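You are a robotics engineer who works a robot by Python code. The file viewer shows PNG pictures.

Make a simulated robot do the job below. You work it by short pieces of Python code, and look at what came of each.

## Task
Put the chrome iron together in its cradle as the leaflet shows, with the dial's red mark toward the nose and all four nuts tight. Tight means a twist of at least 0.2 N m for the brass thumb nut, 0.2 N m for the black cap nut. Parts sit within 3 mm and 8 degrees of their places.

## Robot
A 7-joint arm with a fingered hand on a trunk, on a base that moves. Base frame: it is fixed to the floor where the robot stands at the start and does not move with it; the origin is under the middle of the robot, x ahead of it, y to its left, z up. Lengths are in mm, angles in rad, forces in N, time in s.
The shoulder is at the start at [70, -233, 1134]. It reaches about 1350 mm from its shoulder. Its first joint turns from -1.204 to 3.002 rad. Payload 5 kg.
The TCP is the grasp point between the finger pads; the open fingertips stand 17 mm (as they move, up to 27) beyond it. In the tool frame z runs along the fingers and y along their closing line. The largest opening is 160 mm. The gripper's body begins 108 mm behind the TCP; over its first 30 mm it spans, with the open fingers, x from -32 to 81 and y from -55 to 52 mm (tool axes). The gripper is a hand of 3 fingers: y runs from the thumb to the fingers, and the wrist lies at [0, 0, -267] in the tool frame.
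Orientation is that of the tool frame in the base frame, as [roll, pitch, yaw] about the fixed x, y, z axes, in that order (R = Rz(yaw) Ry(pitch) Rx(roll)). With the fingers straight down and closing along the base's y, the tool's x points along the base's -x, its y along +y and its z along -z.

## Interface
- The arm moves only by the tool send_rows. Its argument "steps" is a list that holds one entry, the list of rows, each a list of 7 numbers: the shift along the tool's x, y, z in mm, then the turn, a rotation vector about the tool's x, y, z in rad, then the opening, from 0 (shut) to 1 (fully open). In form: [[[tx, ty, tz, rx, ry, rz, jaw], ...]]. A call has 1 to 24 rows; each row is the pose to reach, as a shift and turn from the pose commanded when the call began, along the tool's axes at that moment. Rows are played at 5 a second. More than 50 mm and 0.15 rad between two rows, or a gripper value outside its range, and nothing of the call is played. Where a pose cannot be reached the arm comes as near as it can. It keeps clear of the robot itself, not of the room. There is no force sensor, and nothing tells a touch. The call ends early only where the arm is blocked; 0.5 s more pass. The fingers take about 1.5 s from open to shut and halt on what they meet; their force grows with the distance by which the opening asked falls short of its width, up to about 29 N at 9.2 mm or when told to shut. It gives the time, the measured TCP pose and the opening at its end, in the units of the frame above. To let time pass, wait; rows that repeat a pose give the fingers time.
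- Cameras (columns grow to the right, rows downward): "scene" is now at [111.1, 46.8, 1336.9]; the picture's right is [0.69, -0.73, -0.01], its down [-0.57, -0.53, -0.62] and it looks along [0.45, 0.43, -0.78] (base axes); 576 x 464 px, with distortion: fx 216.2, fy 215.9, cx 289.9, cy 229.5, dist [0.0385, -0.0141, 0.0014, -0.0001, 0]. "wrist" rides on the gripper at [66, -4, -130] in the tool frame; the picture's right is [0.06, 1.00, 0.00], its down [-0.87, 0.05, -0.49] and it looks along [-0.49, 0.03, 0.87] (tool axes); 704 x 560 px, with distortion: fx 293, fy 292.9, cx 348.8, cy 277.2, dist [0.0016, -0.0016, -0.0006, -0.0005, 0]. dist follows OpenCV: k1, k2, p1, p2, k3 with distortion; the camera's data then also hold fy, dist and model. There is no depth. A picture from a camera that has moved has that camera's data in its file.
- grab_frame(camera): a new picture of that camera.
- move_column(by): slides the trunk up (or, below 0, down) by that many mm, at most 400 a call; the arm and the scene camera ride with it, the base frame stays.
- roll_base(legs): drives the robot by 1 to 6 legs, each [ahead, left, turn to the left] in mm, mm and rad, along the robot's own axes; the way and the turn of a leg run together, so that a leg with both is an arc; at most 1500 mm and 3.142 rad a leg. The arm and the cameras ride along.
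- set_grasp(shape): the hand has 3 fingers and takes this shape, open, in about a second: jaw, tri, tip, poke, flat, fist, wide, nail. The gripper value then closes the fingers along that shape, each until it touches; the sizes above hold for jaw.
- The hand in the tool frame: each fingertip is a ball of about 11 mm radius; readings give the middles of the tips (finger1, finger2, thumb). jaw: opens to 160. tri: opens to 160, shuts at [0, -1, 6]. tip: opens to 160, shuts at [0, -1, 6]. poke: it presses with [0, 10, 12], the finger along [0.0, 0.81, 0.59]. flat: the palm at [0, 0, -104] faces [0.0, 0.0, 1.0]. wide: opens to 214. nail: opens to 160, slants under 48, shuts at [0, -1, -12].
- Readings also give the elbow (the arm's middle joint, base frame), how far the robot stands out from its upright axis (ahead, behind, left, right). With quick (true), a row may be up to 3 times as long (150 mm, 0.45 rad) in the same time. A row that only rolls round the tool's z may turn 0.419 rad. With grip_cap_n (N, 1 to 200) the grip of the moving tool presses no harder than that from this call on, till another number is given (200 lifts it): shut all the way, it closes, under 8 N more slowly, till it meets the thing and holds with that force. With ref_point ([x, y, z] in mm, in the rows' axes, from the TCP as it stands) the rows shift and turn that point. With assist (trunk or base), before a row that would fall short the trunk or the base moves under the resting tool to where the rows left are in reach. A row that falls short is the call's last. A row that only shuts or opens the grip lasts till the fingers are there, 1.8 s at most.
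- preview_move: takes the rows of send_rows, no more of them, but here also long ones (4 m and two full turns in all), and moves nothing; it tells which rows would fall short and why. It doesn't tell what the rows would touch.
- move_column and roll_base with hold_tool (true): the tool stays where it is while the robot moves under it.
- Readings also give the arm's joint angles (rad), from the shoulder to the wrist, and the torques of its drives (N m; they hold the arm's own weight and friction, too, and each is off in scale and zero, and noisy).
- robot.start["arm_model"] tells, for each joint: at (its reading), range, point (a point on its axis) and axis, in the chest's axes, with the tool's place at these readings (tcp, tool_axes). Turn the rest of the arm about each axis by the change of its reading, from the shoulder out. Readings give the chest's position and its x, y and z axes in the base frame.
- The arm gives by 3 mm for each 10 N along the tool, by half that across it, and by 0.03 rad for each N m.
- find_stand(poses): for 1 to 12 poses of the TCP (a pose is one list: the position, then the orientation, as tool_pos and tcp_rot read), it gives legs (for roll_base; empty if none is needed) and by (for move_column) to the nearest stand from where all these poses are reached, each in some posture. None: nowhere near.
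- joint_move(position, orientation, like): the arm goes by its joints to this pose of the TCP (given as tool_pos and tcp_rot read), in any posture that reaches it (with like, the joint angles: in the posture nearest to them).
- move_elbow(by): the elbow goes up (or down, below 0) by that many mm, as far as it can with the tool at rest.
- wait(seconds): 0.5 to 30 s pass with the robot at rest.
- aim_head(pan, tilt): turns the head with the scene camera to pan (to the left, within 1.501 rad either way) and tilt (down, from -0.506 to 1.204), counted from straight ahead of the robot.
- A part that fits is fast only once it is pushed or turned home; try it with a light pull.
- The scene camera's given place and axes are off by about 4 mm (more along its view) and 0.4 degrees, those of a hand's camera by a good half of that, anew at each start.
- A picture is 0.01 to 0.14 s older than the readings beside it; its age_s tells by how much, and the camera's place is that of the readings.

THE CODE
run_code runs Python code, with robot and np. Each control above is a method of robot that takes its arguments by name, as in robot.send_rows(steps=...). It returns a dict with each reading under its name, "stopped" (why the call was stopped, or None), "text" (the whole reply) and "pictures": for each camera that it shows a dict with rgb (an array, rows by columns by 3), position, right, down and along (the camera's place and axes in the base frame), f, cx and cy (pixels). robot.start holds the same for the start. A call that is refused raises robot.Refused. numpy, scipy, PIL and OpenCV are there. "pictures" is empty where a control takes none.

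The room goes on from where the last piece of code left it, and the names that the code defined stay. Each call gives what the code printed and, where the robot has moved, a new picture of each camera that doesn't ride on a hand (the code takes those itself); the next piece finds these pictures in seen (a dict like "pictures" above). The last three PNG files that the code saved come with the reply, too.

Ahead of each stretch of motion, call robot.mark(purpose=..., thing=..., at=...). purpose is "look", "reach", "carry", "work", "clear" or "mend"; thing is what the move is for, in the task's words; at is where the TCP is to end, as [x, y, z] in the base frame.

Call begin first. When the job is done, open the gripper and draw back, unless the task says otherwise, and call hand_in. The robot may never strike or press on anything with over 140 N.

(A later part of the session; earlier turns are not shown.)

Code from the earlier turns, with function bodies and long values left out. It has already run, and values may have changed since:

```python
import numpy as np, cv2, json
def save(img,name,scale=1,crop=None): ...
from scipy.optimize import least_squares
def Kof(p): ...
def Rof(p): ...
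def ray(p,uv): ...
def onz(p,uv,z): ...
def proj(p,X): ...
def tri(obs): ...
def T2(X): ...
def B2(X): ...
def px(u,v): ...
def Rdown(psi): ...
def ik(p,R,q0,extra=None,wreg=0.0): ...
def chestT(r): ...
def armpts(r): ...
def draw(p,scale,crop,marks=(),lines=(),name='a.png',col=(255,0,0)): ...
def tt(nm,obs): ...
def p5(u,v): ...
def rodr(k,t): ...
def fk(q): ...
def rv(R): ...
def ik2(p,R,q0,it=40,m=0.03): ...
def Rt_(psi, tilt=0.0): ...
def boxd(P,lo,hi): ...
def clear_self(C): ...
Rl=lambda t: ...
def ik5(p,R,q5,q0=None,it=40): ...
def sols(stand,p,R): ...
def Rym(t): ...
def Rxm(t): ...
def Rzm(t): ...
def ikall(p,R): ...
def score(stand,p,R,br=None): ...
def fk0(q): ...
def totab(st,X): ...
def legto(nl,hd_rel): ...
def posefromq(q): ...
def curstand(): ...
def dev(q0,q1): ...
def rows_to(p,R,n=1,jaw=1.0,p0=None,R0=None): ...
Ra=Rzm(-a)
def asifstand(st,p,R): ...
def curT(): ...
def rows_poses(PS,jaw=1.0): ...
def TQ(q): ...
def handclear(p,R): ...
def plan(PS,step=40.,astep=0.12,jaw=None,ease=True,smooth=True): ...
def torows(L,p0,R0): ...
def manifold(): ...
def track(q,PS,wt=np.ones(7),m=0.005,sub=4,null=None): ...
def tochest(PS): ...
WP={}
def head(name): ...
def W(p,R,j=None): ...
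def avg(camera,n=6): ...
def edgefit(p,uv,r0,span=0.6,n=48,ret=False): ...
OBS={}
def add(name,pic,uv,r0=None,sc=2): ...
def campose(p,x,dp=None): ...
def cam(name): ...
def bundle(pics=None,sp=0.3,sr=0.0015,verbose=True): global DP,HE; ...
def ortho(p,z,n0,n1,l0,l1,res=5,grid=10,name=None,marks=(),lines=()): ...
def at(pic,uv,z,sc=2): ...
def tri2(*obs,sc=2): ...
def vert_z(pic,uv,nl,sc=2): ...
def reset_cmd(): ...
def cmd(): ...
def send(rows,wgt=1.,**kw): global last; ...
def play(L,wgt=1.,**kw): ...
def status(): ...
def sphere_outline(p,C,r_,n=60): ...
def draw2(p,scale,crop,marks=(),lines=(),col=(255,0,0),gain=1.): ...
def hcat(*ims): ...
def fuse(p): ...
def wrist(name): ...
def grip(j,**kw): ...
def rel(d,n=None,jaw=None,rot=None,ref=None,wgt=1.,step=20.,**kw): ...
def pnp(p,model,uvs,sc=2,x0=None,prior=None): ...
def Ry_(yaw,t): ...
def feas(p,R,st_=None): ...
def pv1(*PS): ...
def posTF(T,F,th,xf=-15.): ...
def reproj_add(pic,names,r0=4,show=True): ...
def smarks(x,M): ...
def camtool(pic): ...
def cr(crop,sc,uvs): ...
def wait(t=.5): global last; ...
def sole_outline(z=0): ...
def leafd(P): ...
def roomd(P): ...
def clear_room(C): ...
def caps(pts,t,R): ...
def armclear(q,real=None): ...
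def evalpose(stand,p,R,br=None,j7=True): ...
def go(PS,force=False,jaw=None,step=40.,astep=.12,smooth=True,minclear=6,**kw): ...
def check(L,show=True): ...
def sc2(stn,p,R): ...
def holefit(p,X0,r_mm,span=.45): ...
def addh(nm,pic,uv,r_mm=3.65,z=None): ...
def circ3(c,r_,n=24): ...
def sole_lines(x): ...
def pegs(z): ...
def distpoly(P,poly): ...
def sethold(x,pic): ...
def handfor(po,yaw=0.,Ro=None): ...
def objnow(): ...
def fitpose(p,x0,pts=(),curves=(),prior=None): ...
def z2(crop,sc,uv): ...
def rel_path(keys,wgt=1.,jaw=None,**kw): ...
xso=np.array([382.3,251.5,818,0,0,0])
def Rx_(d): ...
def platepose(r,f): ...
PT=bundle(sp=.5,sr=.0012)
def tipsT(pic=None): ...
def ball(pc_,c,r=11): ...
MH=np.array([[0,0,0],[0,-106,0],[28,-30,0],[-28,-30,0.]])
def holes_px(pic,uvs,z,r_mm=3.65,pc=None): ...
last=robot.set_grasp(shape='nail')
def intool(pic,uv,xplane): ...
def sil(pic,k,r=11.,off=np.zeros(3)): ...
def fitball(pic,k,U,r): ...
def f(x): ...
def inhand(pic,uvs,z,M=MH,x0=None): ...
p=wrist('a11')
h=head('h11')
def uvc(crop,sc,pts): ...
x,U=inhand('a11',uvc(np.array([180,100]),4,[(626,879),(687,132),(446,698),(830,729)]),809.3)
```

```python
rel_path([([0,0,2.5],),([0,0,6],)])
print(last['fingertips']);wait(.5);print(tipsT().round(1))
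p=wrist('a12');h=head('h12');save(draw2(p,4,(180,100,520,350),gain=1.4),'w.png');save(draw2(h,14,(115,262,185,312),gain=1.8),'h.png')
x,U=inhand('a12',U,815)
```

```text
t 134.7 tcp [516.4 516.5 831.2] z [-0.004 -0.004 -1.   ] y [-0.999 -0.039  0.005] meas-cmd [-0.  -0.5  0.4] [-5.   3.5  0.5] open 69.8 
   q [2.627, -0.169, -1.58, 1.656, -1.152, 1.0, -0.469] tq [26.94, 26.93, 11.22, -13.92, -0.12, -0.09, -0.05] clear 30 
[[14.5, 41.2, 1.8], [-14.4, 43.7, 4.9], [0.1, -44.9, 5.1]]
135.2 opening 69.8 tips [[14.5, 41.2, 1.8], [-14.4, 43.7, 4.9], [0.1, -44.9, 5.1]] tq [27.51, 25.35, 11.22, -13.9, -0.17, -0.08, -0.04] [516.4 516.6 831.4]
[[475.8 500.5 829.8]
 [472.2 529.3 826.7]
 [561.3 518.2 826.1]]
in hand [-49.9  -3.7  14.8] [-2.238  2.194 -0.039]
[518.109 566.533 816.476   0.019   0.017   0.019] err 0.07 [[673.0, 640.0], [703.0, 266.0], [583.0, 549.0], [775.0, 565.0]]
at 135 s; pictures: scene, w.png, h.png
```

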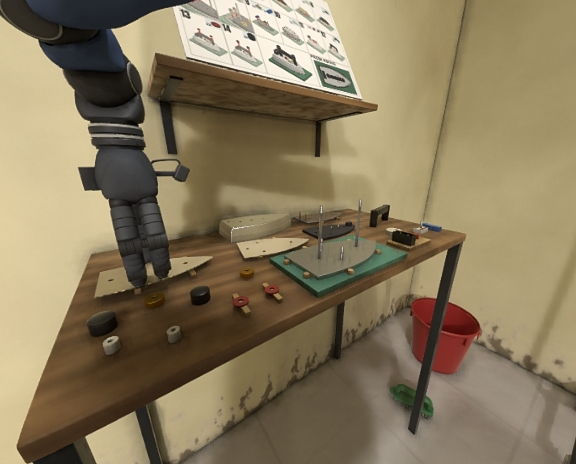

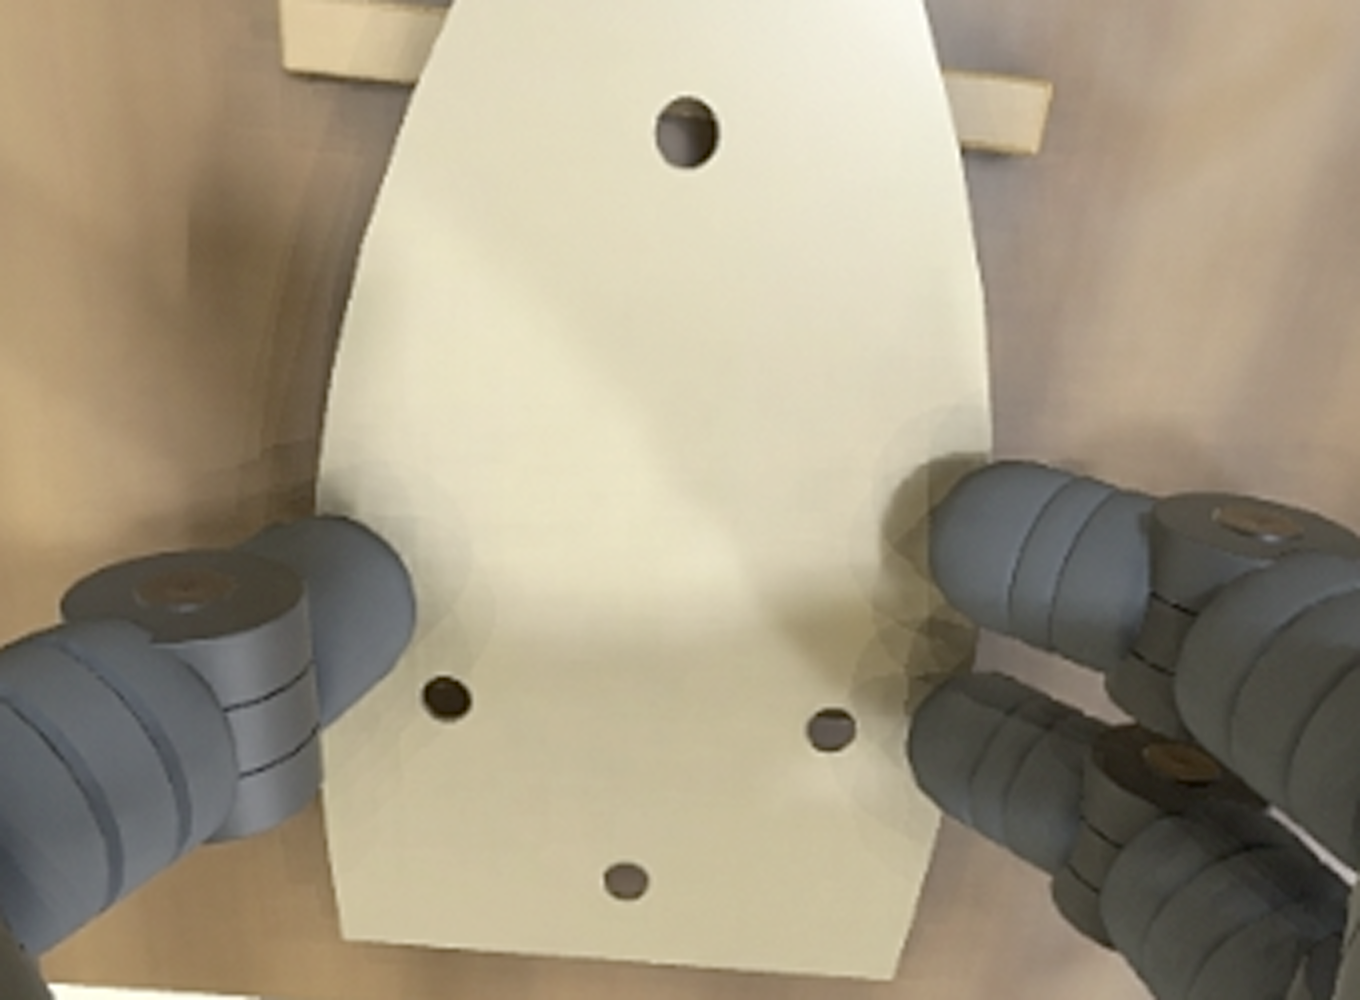

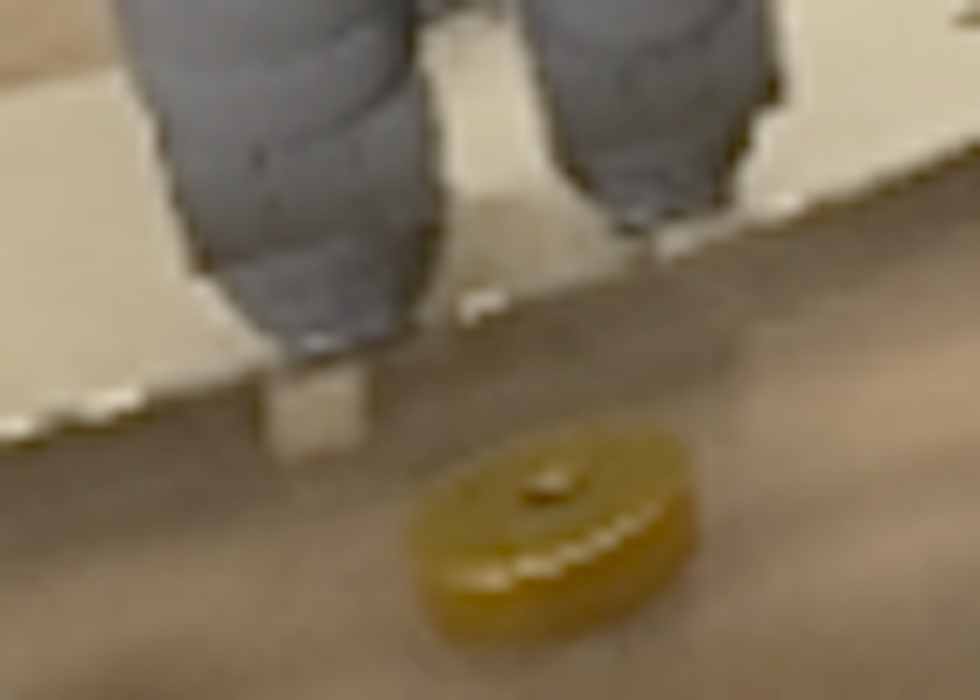

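```python
wait(1.5);p=wrist('a13');x,U=inhand('a13',U,816)
```

```text
136.7 opening 69.8 tips [[14.5, 41.2, 1.8], [-14.4, 43.7, 4.9], [0.1, -44.9, 5.1]] tq [27.86, 26.37, 11.66, -13.46, -0.09, -0.06, -0.11] [516.3 516.6 831.3]
in hand [-49.9  -3.7  14.8] [-2.239  2.194 -0.041]
[518.021 566.577 816.367   0.02    0.019   0.019] err 0.01 [[673.0, 640.0], [703.0, 266.0], [583.0, 549.0], [775.0, 565.0]]
at 137 s; pictures: scene
```

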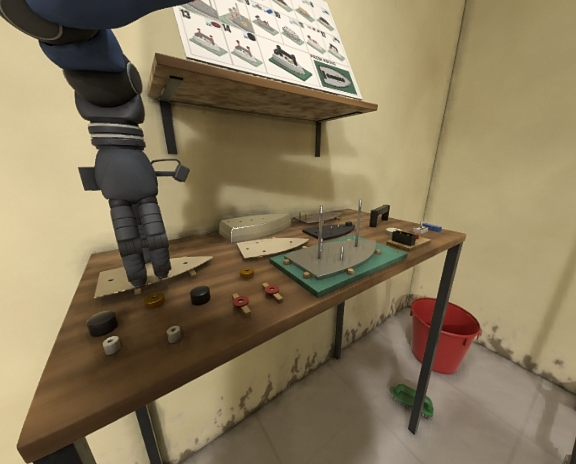

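```python
pA,RA=handfor([438,241.5,936],0.)
robot.mark(purpose='carry',thing='first mica sheet',at=B2(handfor([382.3,251.5,832],0.)[0]).tolist())
Rn=Ra.T@curT()[1]
go([W([508,514,860],Rn),W([462,455,925],RA),W([442,340,950],RA),W(pA,RA)],step=30)
p=wrist('a14');save(p['rgb'],'w.png',2);x,U=inhand('a14',U,936)
```

```text
rows 15 err 0.0 clear min 19 end 40 q end [ 2.8   0.1  -2.09  1.6  -1.25  1.18 -1.14] | every row is in reach
t 140.8 tcp [436.4 192.  951.4] z [ 0.018 -0.02  -1.   ] y [-1.    -0.021 -0.018] meas-cmd [ 1.  -0.3  0. ] [-0.2 -0.4  1. ] open 69.8 
   q [2.805, 0.096, -2.082, 1.59, -1.258, 1.187, -1.148] tq [29.85, 11.85, 7.28, -14.92, 0.12, -0.24, -0.25] clear 39 
in hand [-50.   -3.8  15.2] [-2.238  2.192 -0.072]
[439.451 241.708 935.285   0.018   0.009   0.   ] err 0.18 [[673.0, 640.0], [703.0, 266.0], [583.0, 547.0], [774.0, 564.0]]
at 141 s; pictures: scene, w.png
```

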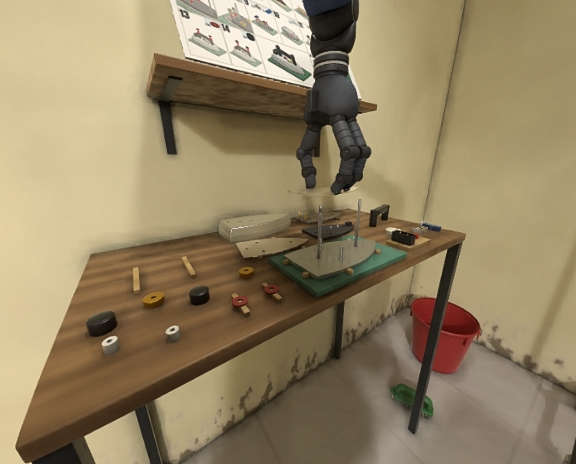

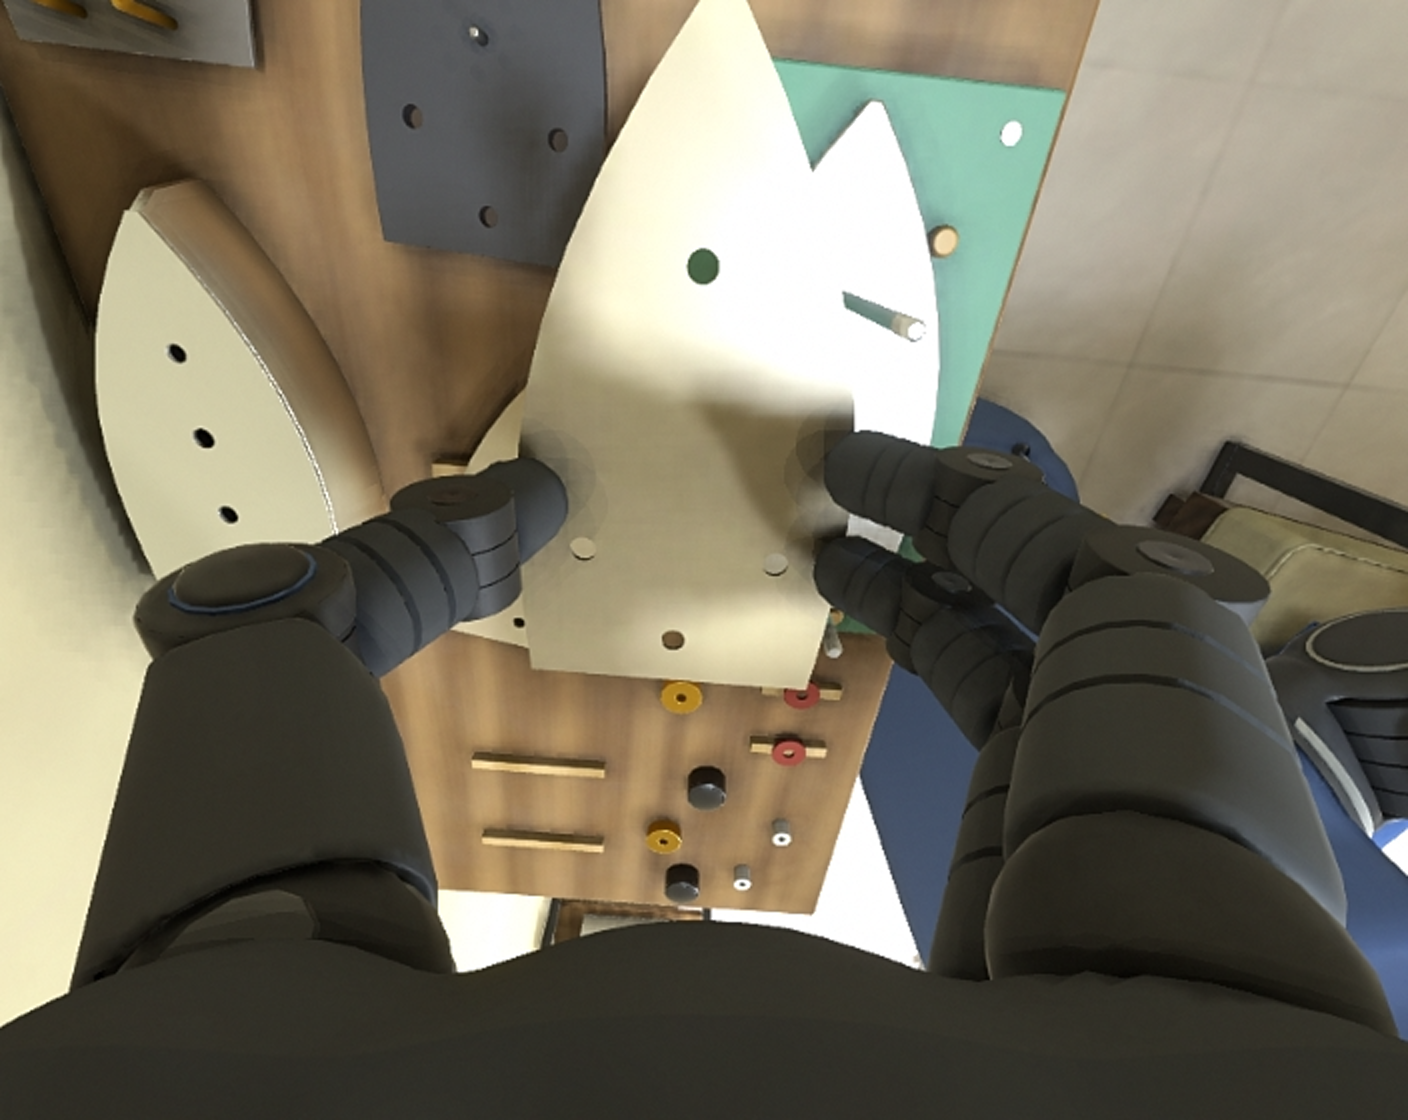

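```python
for nm,uv in dict(cv_f=(177,353),cv_dial=(204,438),cv_lamp=(229,514),pp_r=(488,216),pp_a=(412,116),pp_b=(558,140)).items():
    if nm not in PT: PT[nm]=np.array([501,99.5,807.7])
    X,r_,e=addh(nm,'a14',uv,4.4 if nm in('cv_lamp','cv_dial') else 3.65);print(nm,(X-PT[nm]).round(2),round(r_,2),round(e,2))
add('nut1','a14',(663,841));add('nut2','a14',(681,697));add('scr2','a14',(1011,133),5)
PT=bundle(sp=.5,sr=.0012)
p=cam('a14')
save(np.hstack([draw2(p,12,(415,135,475,185),lines=sole_lines(xso),gain=.5),draw2(p,12,(395,295,445,345),lines=sole_lines(xso),gain=1.2)]),'o.png')
save(np.hstack([draw2(p,12,(415,135,475,185),gain=.5),draw2(p,12,(395,295,445,345),gain=1.2)]),'o2.png')
save(np.hstack([draw2(WP[k],8,(320,105,385,165)) for k in('a13','a14')]),'o3.png')
```

```text
cv_f [-0.41 -0.51  0.  ] 3.25 0.2
cv_dial [ 0.5  -0.44  0.  ] 4.34 0.18
cv_lamp [ 0.39 -0.52  0.  ] 4.16 0.24
pp_r [ 0.02 -0.16  0.  ] 3.89 0.11
pp_a [-0.16 -0.15  0.  ] 3.85 0.07
pp_b [0.03 2.08 0.  ] 3.87 0.13
HE [ 0.02  1.62 -2.52] [-0.252  0.124 -0.184] sd [0.49 0.37 0.65] [0.067 0.044 0.067]
a1 rms px 0.17 dp [ 0.    0.31 -0.09] [ 0.6  0.1 -0.9] []
a14 rms px 0.21 dp [-0.11 -0.18  0.46] [0.  0.3 2.3] []
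a2 rms px 0.10 dp [ 0.31 -0.31 -0.63] [-0.6 -0.5  0.3] []
g13 rms px 0.16 dp [ 0.49 -0.12 -0.71] [ 0.1 -0.1 -0.3] []
g4 rms px 0.24 dp [-0.26 -0.19  0.36] [0.1 0.1 0.2] []
g6 rms px 0.18 dp [-0.47  0.11  0.41] [ 0.3  0.8 -0.4] []
k1 rms px 0.30 dp [-0.13  0.03 -0.33] [ 1.5  3.1 -0.6] []
k4 rms px 0.12 dp [ 0.29 -0.26  0.11] [-0.2 -0.5 -0.8] []
leaf rms px 0.15 dp [-0.01 -0.13  0.  ] [-0.4 -0.   0.1] []
s1 rms px 0.13 dp [-0.47  0.27  0.56] [ 0.  -0.7  0.6] []
s2 rms px 0.22 dp [-0.14  0.63  0.07] [ 0.9 -0.3  0.4] []
s3 rms px 0.24 dp [ 0.46 -0.24 -0.37] [-0.1 -0.2 -0.5] []
w2 rms px 0.23 dp [0.04 0.16 0.05] [ 0.1 -0.5  0.8] []
at 141 s; pictures: o.png, o2.png, o3.png
```

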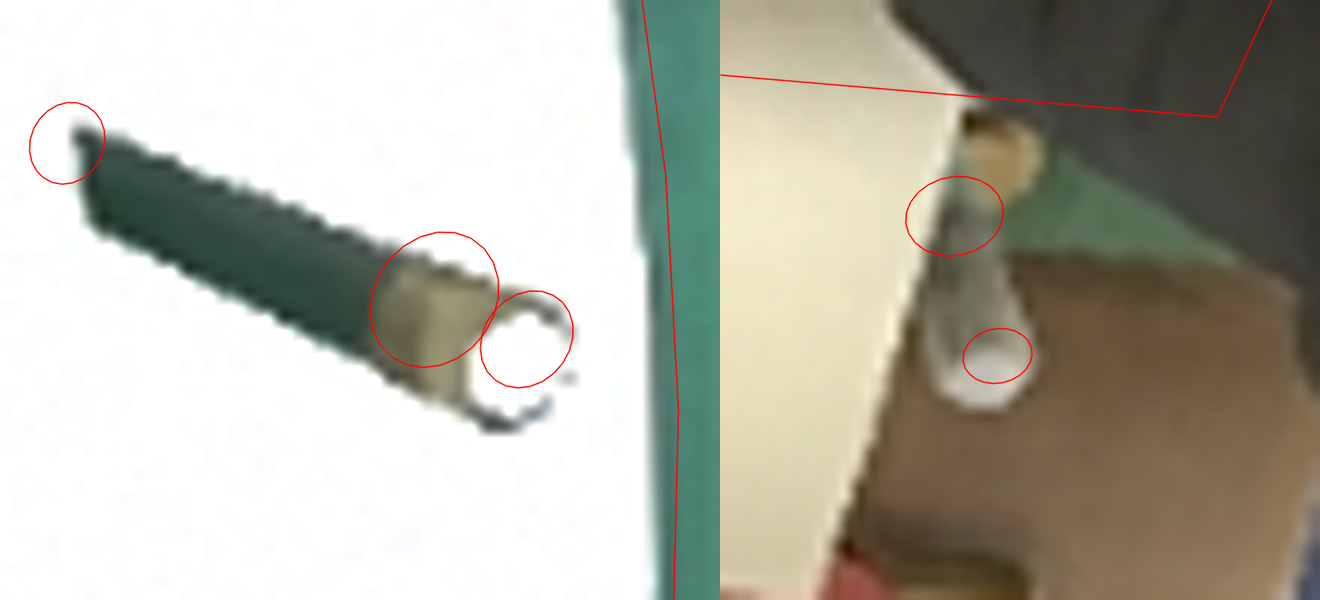

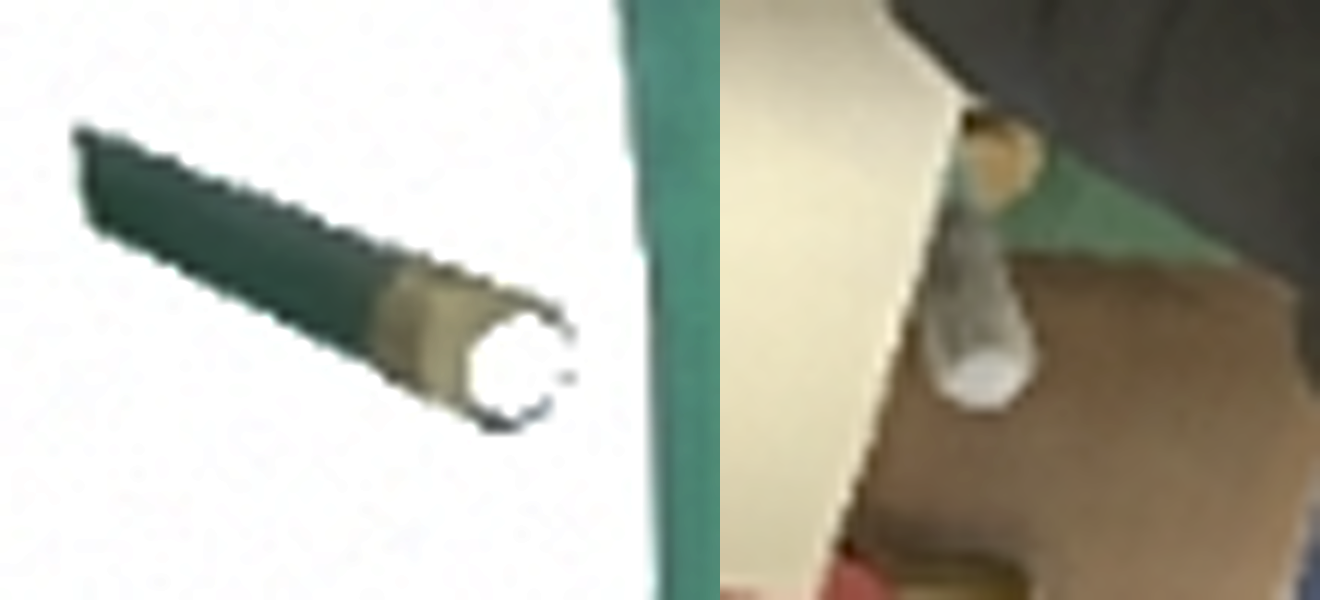

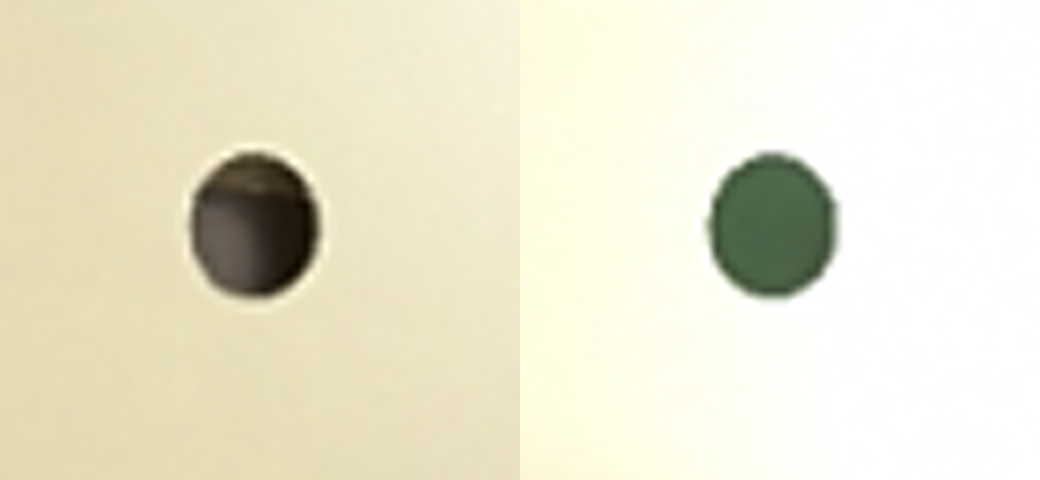

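```python
OBS['st_r']={'a1':np.array([356.0,173.0]),'a14':np.array([416.5,326.0])}
PT=bundle(sp=.5,sr=.0012,verbose=False);print(PT['st_r'])
p=cam('a14')
for z in(919,920,921):print(z,T2(onz(p,(457.6,165.0),z)).round(2),T2(onz(p,(416.5,326.0),z)).round(2),T2(onz(cam('a1'),(356,173),z)).round(2))
U13=holes_px('a13',U,816.4,pc=camtool('a13'))
xm,e=pnp('a14',MH,U13,x0=x);print(xm.round(3),T2(smarks(xm,MH)).round(2))
print(T2(cam('a14')['position']-camtool('a14')['position']))
```

```text
[382.913 252.668 920.597]
919 [382.07 146.19 919.  ] [382.4  253.88 919.  ] [382.84 252.78 919.  ]
920 [382.41 146.09 920.  ] [382.74 253.13 920.  ] [382.87 252.7  920.  ]
921 [382.75 145.99 921.  ] [383.08 252.38 921.  ] [382.9  252.63 921.  ]
[439.353 241.423 936.272   0.003  -0.006   0.003] [[439.35 241.42 936.27]
 [439.72 135.42 935.92]
 [467.46 211.52 936.33]
 [411.46 211.33 936.01]]
[ 0.222 -0.211  0.644]
at 141 s; pictures: none, as the robot has not moved
```

```python
ref=[439.5,188.4,936]
rel_path([([-12,2,0],),([-32,6,-1],[0,0,-.002],ref),([-50,9.5,-4],[0,0,-.005],ref),([-56.55,10.7,-8],[0,0,-.005],ref),([-56.55,10.7,-10.3],[0,0,-.005],ref)])
def through(pic,x,M=MH[:2],tips=None,sc=14,gain=1.,name='o.png',rh=3.7):
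    p=cam(pic);ims=[];ims2=[]
    for i,m in enumerate(M):
        c=smarks(x,[m])[0];uv=proj(p,c);crop=(uv[0]-20,uv[1]-18,uv[0]+20,uv[1]+18);crop=np.round(crop).astype(int)
        L=[smarks(x,circ3(m,rh))]+[B2(circ3(t,2.2)) for t in ([] if tips is None else [tips[i]])]
        ims.append(draw2(p,sc,crop,lines=L,gain=gain));ims2.append(draw2(p,sc,crop,gain=gain));print('crop',crop)
    save(np.vstack([np.hstack(ims),np.hstack(ims2)]),name)
p=wrist('a15');xm,e=pnp('a15',MH,U13,x0=x);print(T2(smarks(xm,MH)).round(2))
TIP=np.array([[383.1,252.2,921.3],[382.9,146.0,921.3]])
through('a15',xm,tips=TIP)
h=head('h');save(draw2(h,9,(290,165,400,235),gain=1.2),'h.png')
```

```text
t 142.4 tcp [379.  203.7 941.5] z [ 0.016 -0.019 -1.   ] y [-1.    -0.014 -0.016] meas-cmd [0.1 0.7 0.3] [ 0.9  1.3 -0.9] open 69.8 
   q [2.819, 0.206, -2.014, 1.735, -1.262, 1.143, -1.065] tq [28.88, 8.56, 8.55, -14.25, -0.13, -0.29, -0.2] clear 96 
[[383.19 252.82 925.65]
 [382.51 146.82 925.17]
 [411.   222.64 925.63]
 [355.   223.   925.39]]
crop [316 302 356 338]
crop [331 115 371 151]
at 142 s; pictures: scene, o.png, h.png
```

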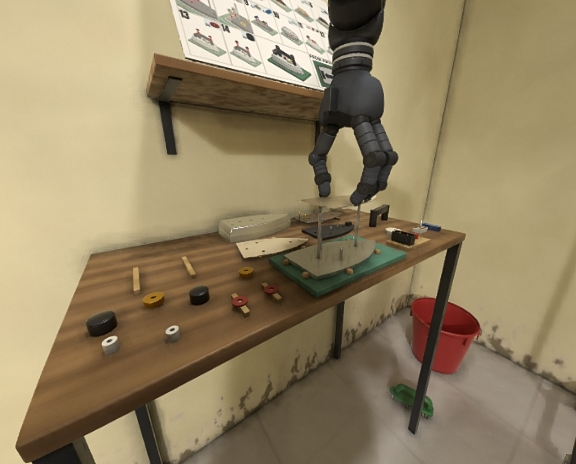

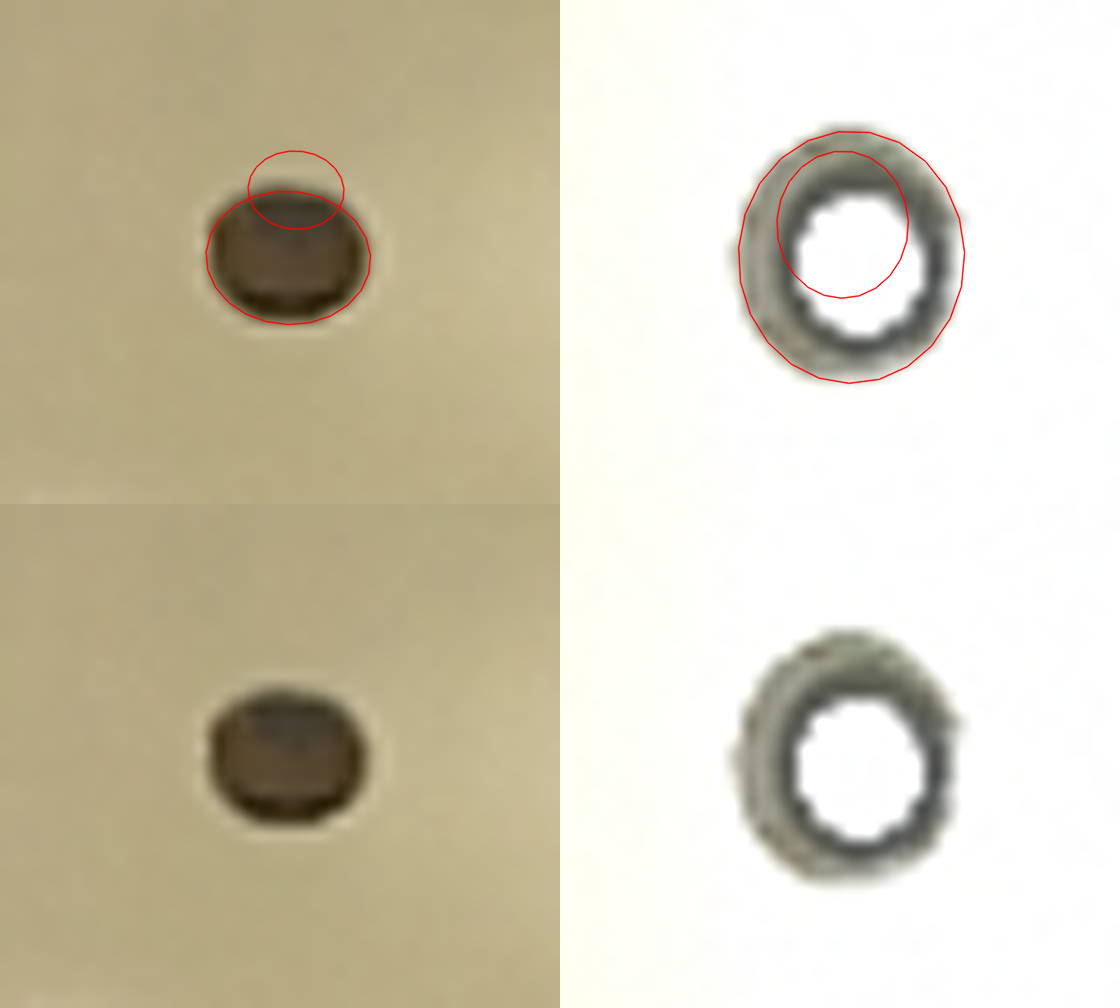

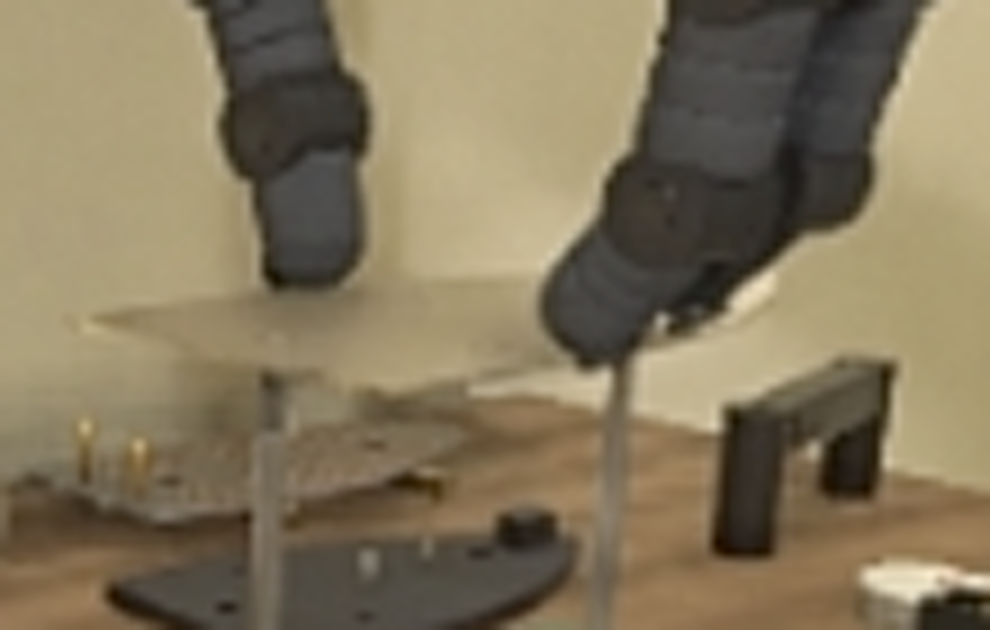

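```python
rel_path([([-.3,.5,-2],),([-.3,.5,-5],),([-.3,.5,-9],),([-.3,.5,-15],)])
p=wrist('a16');save(draw2(p,3,(200,60,500,360),lines=[smarks(pnp('a16',MH,U13,x0=x)[0],circ3(m,3.7)) for m in MH]),'w.png');print(last['fingertips'])
```

```text
t 143.5 tcp [379.9 203.3 927.5] z [ 0.016 -0.019 -1.   ] y [-1.    -0.014 -0.016] meas-cmd [ 1.2 -0.3  1.1] [ 1.2  1.  -1.1] open 69.8 
   q [2.805, 0.22, -2.004, 1.768, -1.23, 1.121, -1.018] tq [28.54, 6.7, 9.76, -14.08, 0.05, -0.05, -0.12] clear 101 
[[14.5, 41.2, 1.8], [-15.4, 43.2, 4.8], [0.1, -44.9, 5.1]]
at 144 s; pictures: scene, w.png
```

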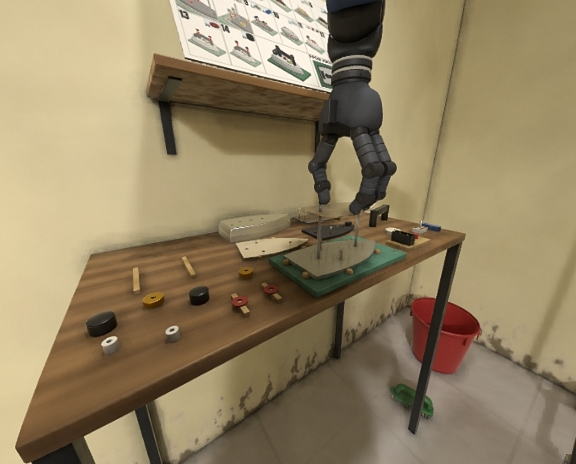

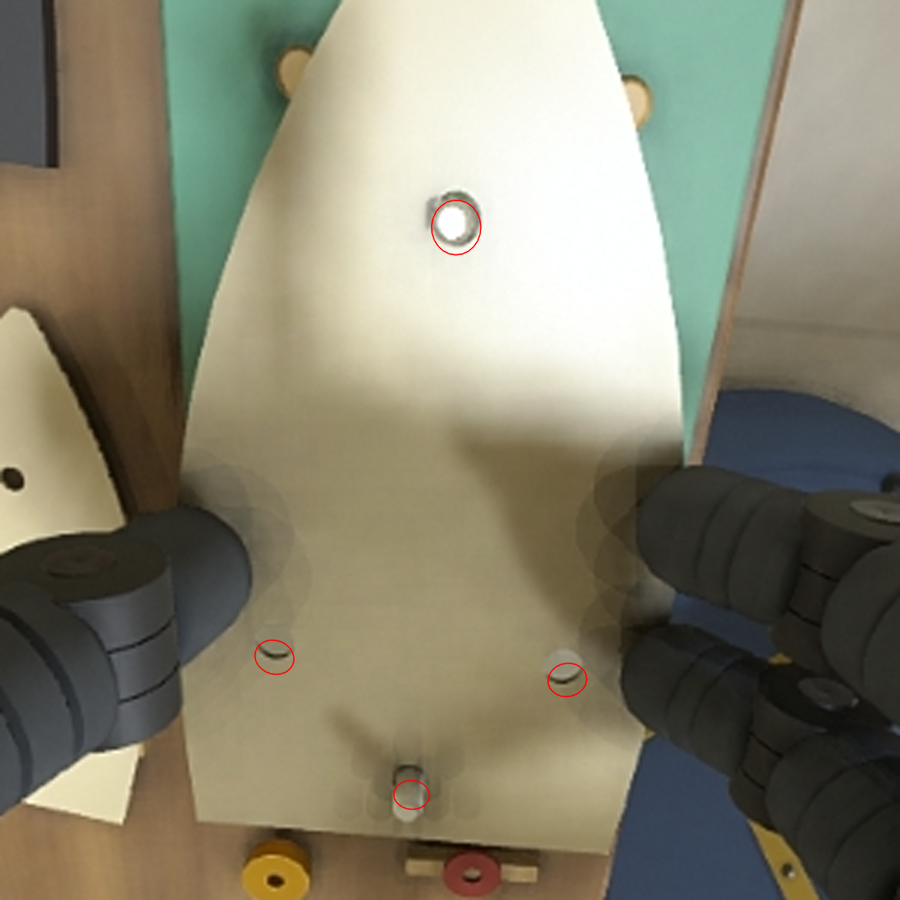

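```python
p=cam('a16');xa=pnp('a16',MH,U13,x0=x)[0]
through('a16',xa,tips=TIP,sc=14,gain=.7)
h=head('h');save(draw2(h,10,(290,180,400,250),gain=1.2),'h.png')
save(np.hstack([draw2(WP[k],2,(230,0,480,400)) for k in('a15','a16')]),'w.png')
```

```text
crop [316 302 356 338]
crop [331 115 371 151]
at 144 s; pictures: o.png, h.png, w.png
```

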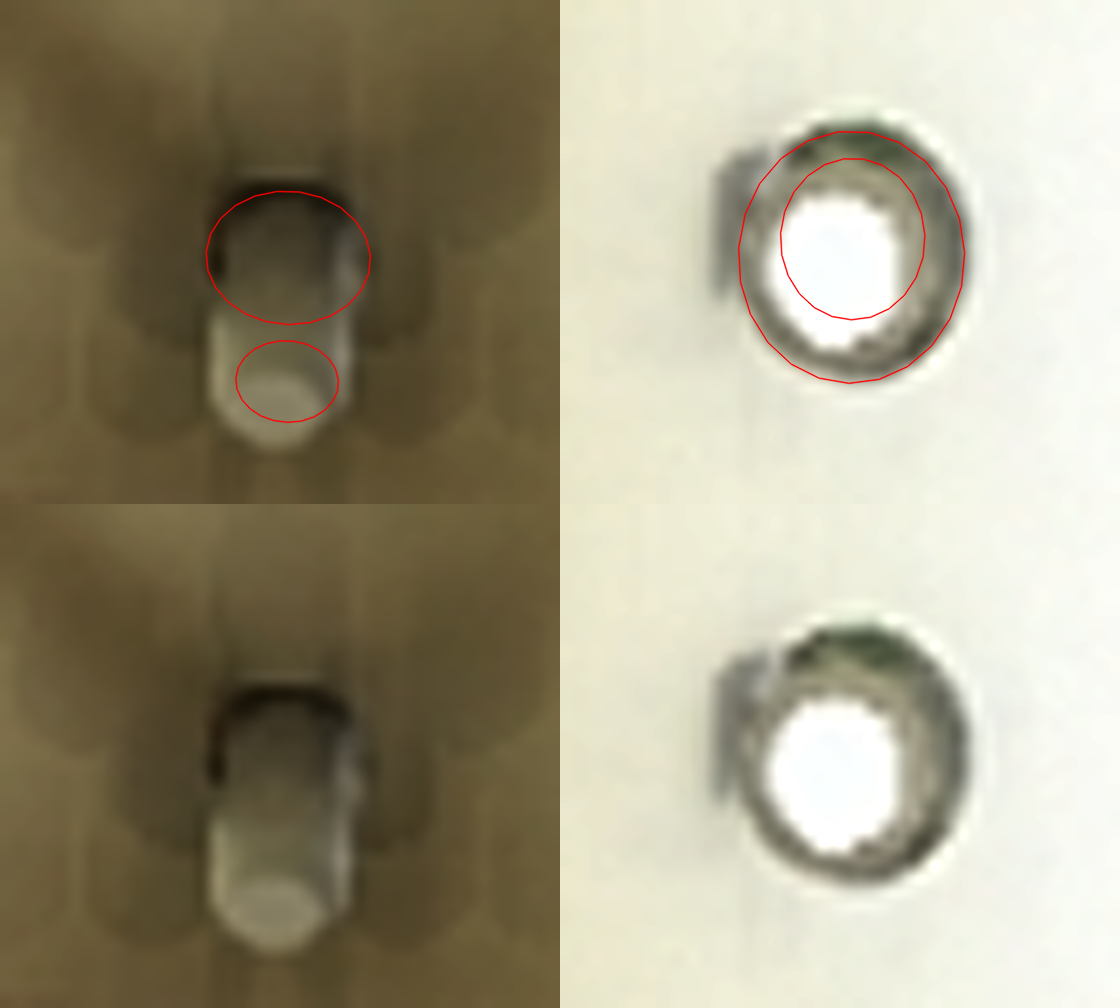

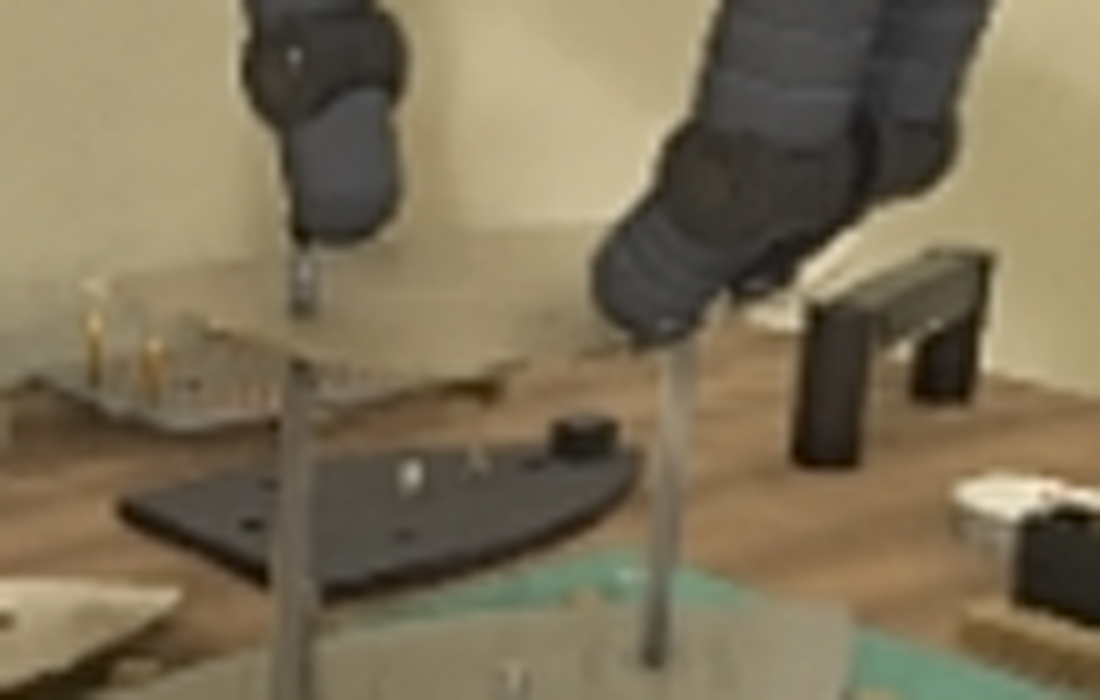

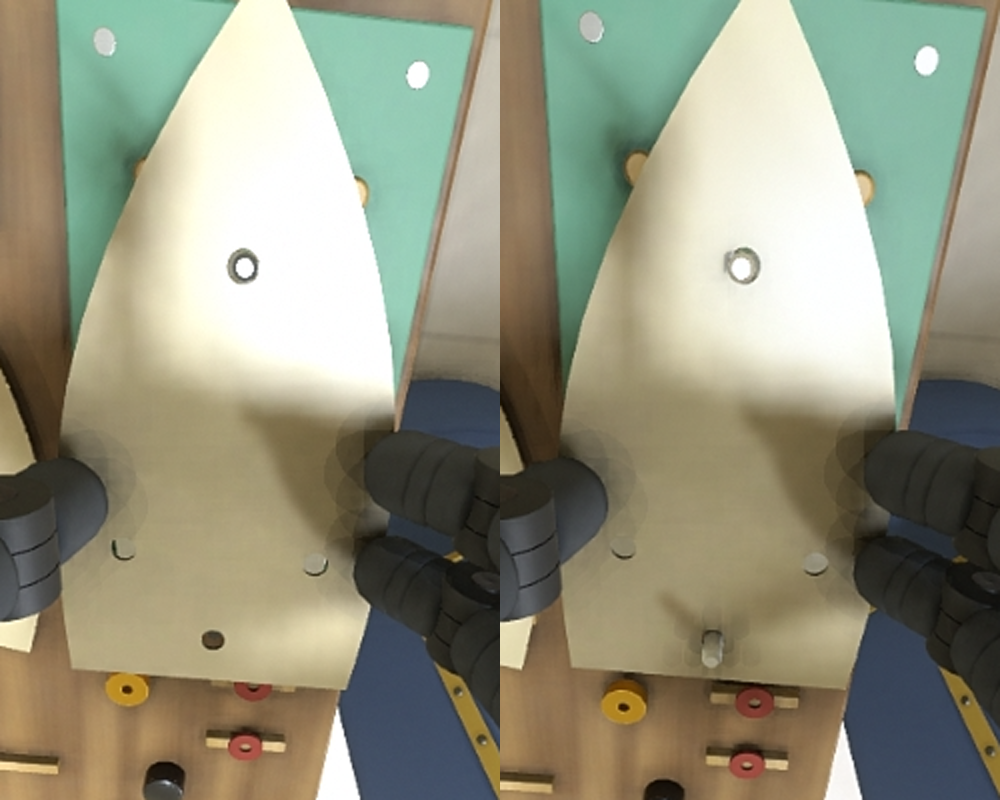

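```python
rel_path([([.2,.2,-z],) for z in(8,22,38,52,61,67,73,80,86,89)])
p=wrist('a17');save(p['rgb'],'w.png',2);print(last['fingertips'])
h=head('h');save(draw2(h,8,(270,190,420,290),gain=1.2),'h.png')
```

```text
t 146.0 tcp [378.9 204.  841.5] z [ 0.014 -0.014 -1.   ] y [-1.    -0.016 -0.014] meas-cmd [0.  0.2 4. ] [6.2 2.6 0.9] open 30.9 
   q [2.686, 0.272, -1.937, 1.913, -1.148, 0.97, -0.843] tq [25.9, 0.86, 9.01, -10.97, 0.84, -1.15, -0.02] clear 107 
[[15.6, 21.1, -11.6], [-14.3, 25.4, -14.8], [-0.3, -28.1, -13.5]]
at 147 s; pictures: scene, w.png, h.png
```

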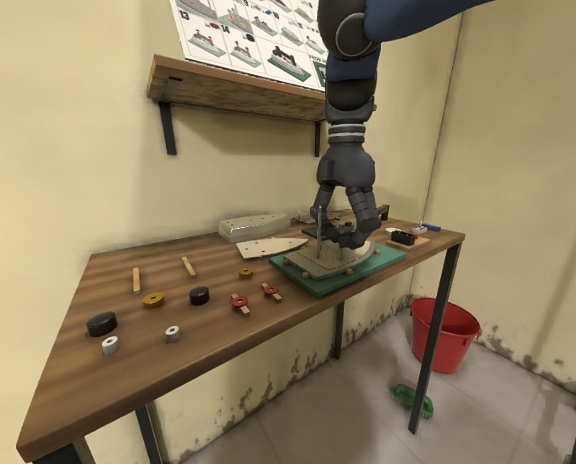

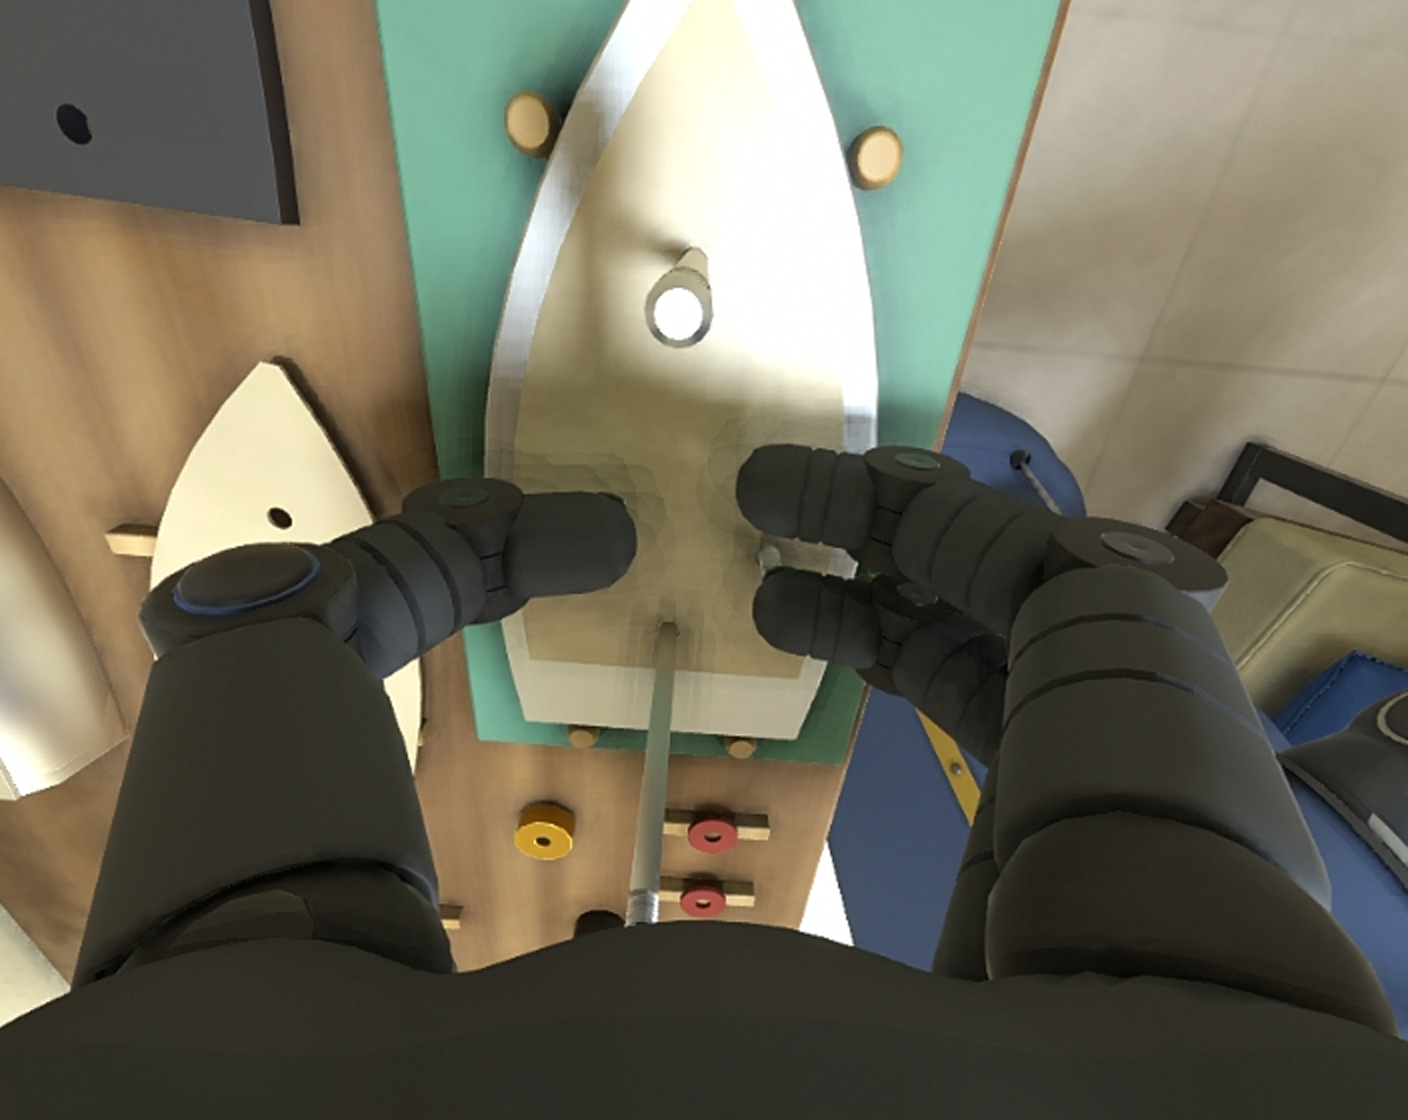

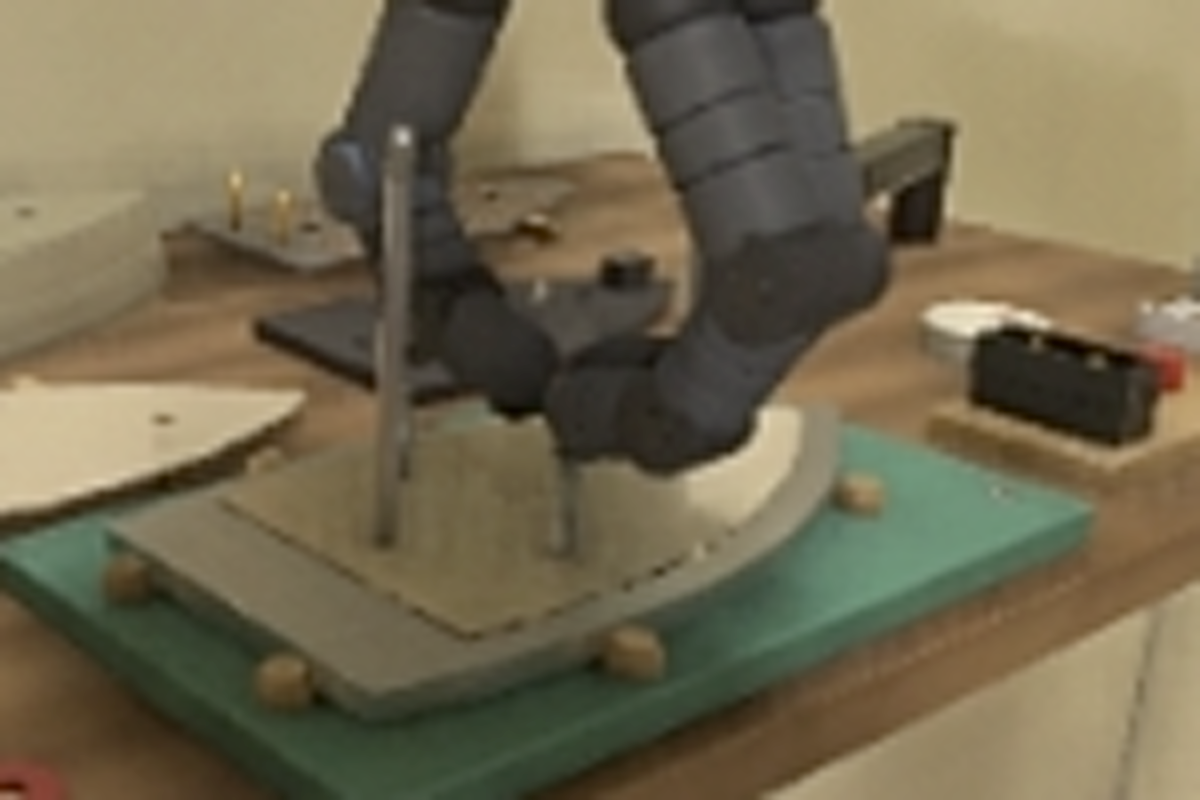

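```python
robot.mark(purpose='work',thing='first mica sheet',at=B2([291,190,832]).tolist())
rel_path([([0,0,12],),([0,0,24],None,None,.3)])
R0=Rdown(np.pi)
go([W([345,196,864],R0,.75),W([294,192,850],R0,1.),W([291,192,841],R0,1.)],step=30)
TQ=[];
def tqs(n=3):
    global last
    v=[]
    for i in range(n): v.append(robot.grab_frame(camera='wrist').get('joint torques',last['joint torques']))
    return np.mean(v,0)
print(robot.grab_frame(camera='wrist').keys())
p=wrist('a18');save(p['rgb'],'w.png',2);print(tipsT().round(1))
```

```text
t 148.5 tcp [380.7 203.4 860.4] z [ 0.019 -0.019 -1.   ] y [-1.    -0.014 -0.019] meas-cmd [ 1.7 -0.3 -1. ] [ 1.1 -2.1 -1.2] open 46.3 
   q [2.71, 0.265, -1.943, 1.883, -1.171, 0.997, -0.876] tq [32.55, 4.87, 11.21, -13.34, -0.1, -0.17, -0.07] clear 106 
rows 6 err 0.0 clear min 108 end 113 q end [ 2.74  0.42 -1.94  2.06 -1.18  1.   -0.84] | every row is in reach
t 150.2 tcp [291.5 192.3 841.4] z [-0.    -0.001 -1.   ] y [-1.    -0.007  0.   ] meas-cmd [ 2.1  0.  -0.4] [-0.  -1.3  5.1] open 138.5 
   q [2.74, 0.417, -1.936, 2.056, -1.18, 0.995, -0.848] tq [27.98, -1.33, 9.98, -12.54, -0.14, -0.13, 0.01] clear 113 
dict_keys(['stopped', 'text', 'taken', 'pictures'])
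[[207.3 176.6 834.4]
 [206.  206.7 834. ]
 [376.7 192.7 835.2]]
at 150 s; pictures: scene, w.png
```

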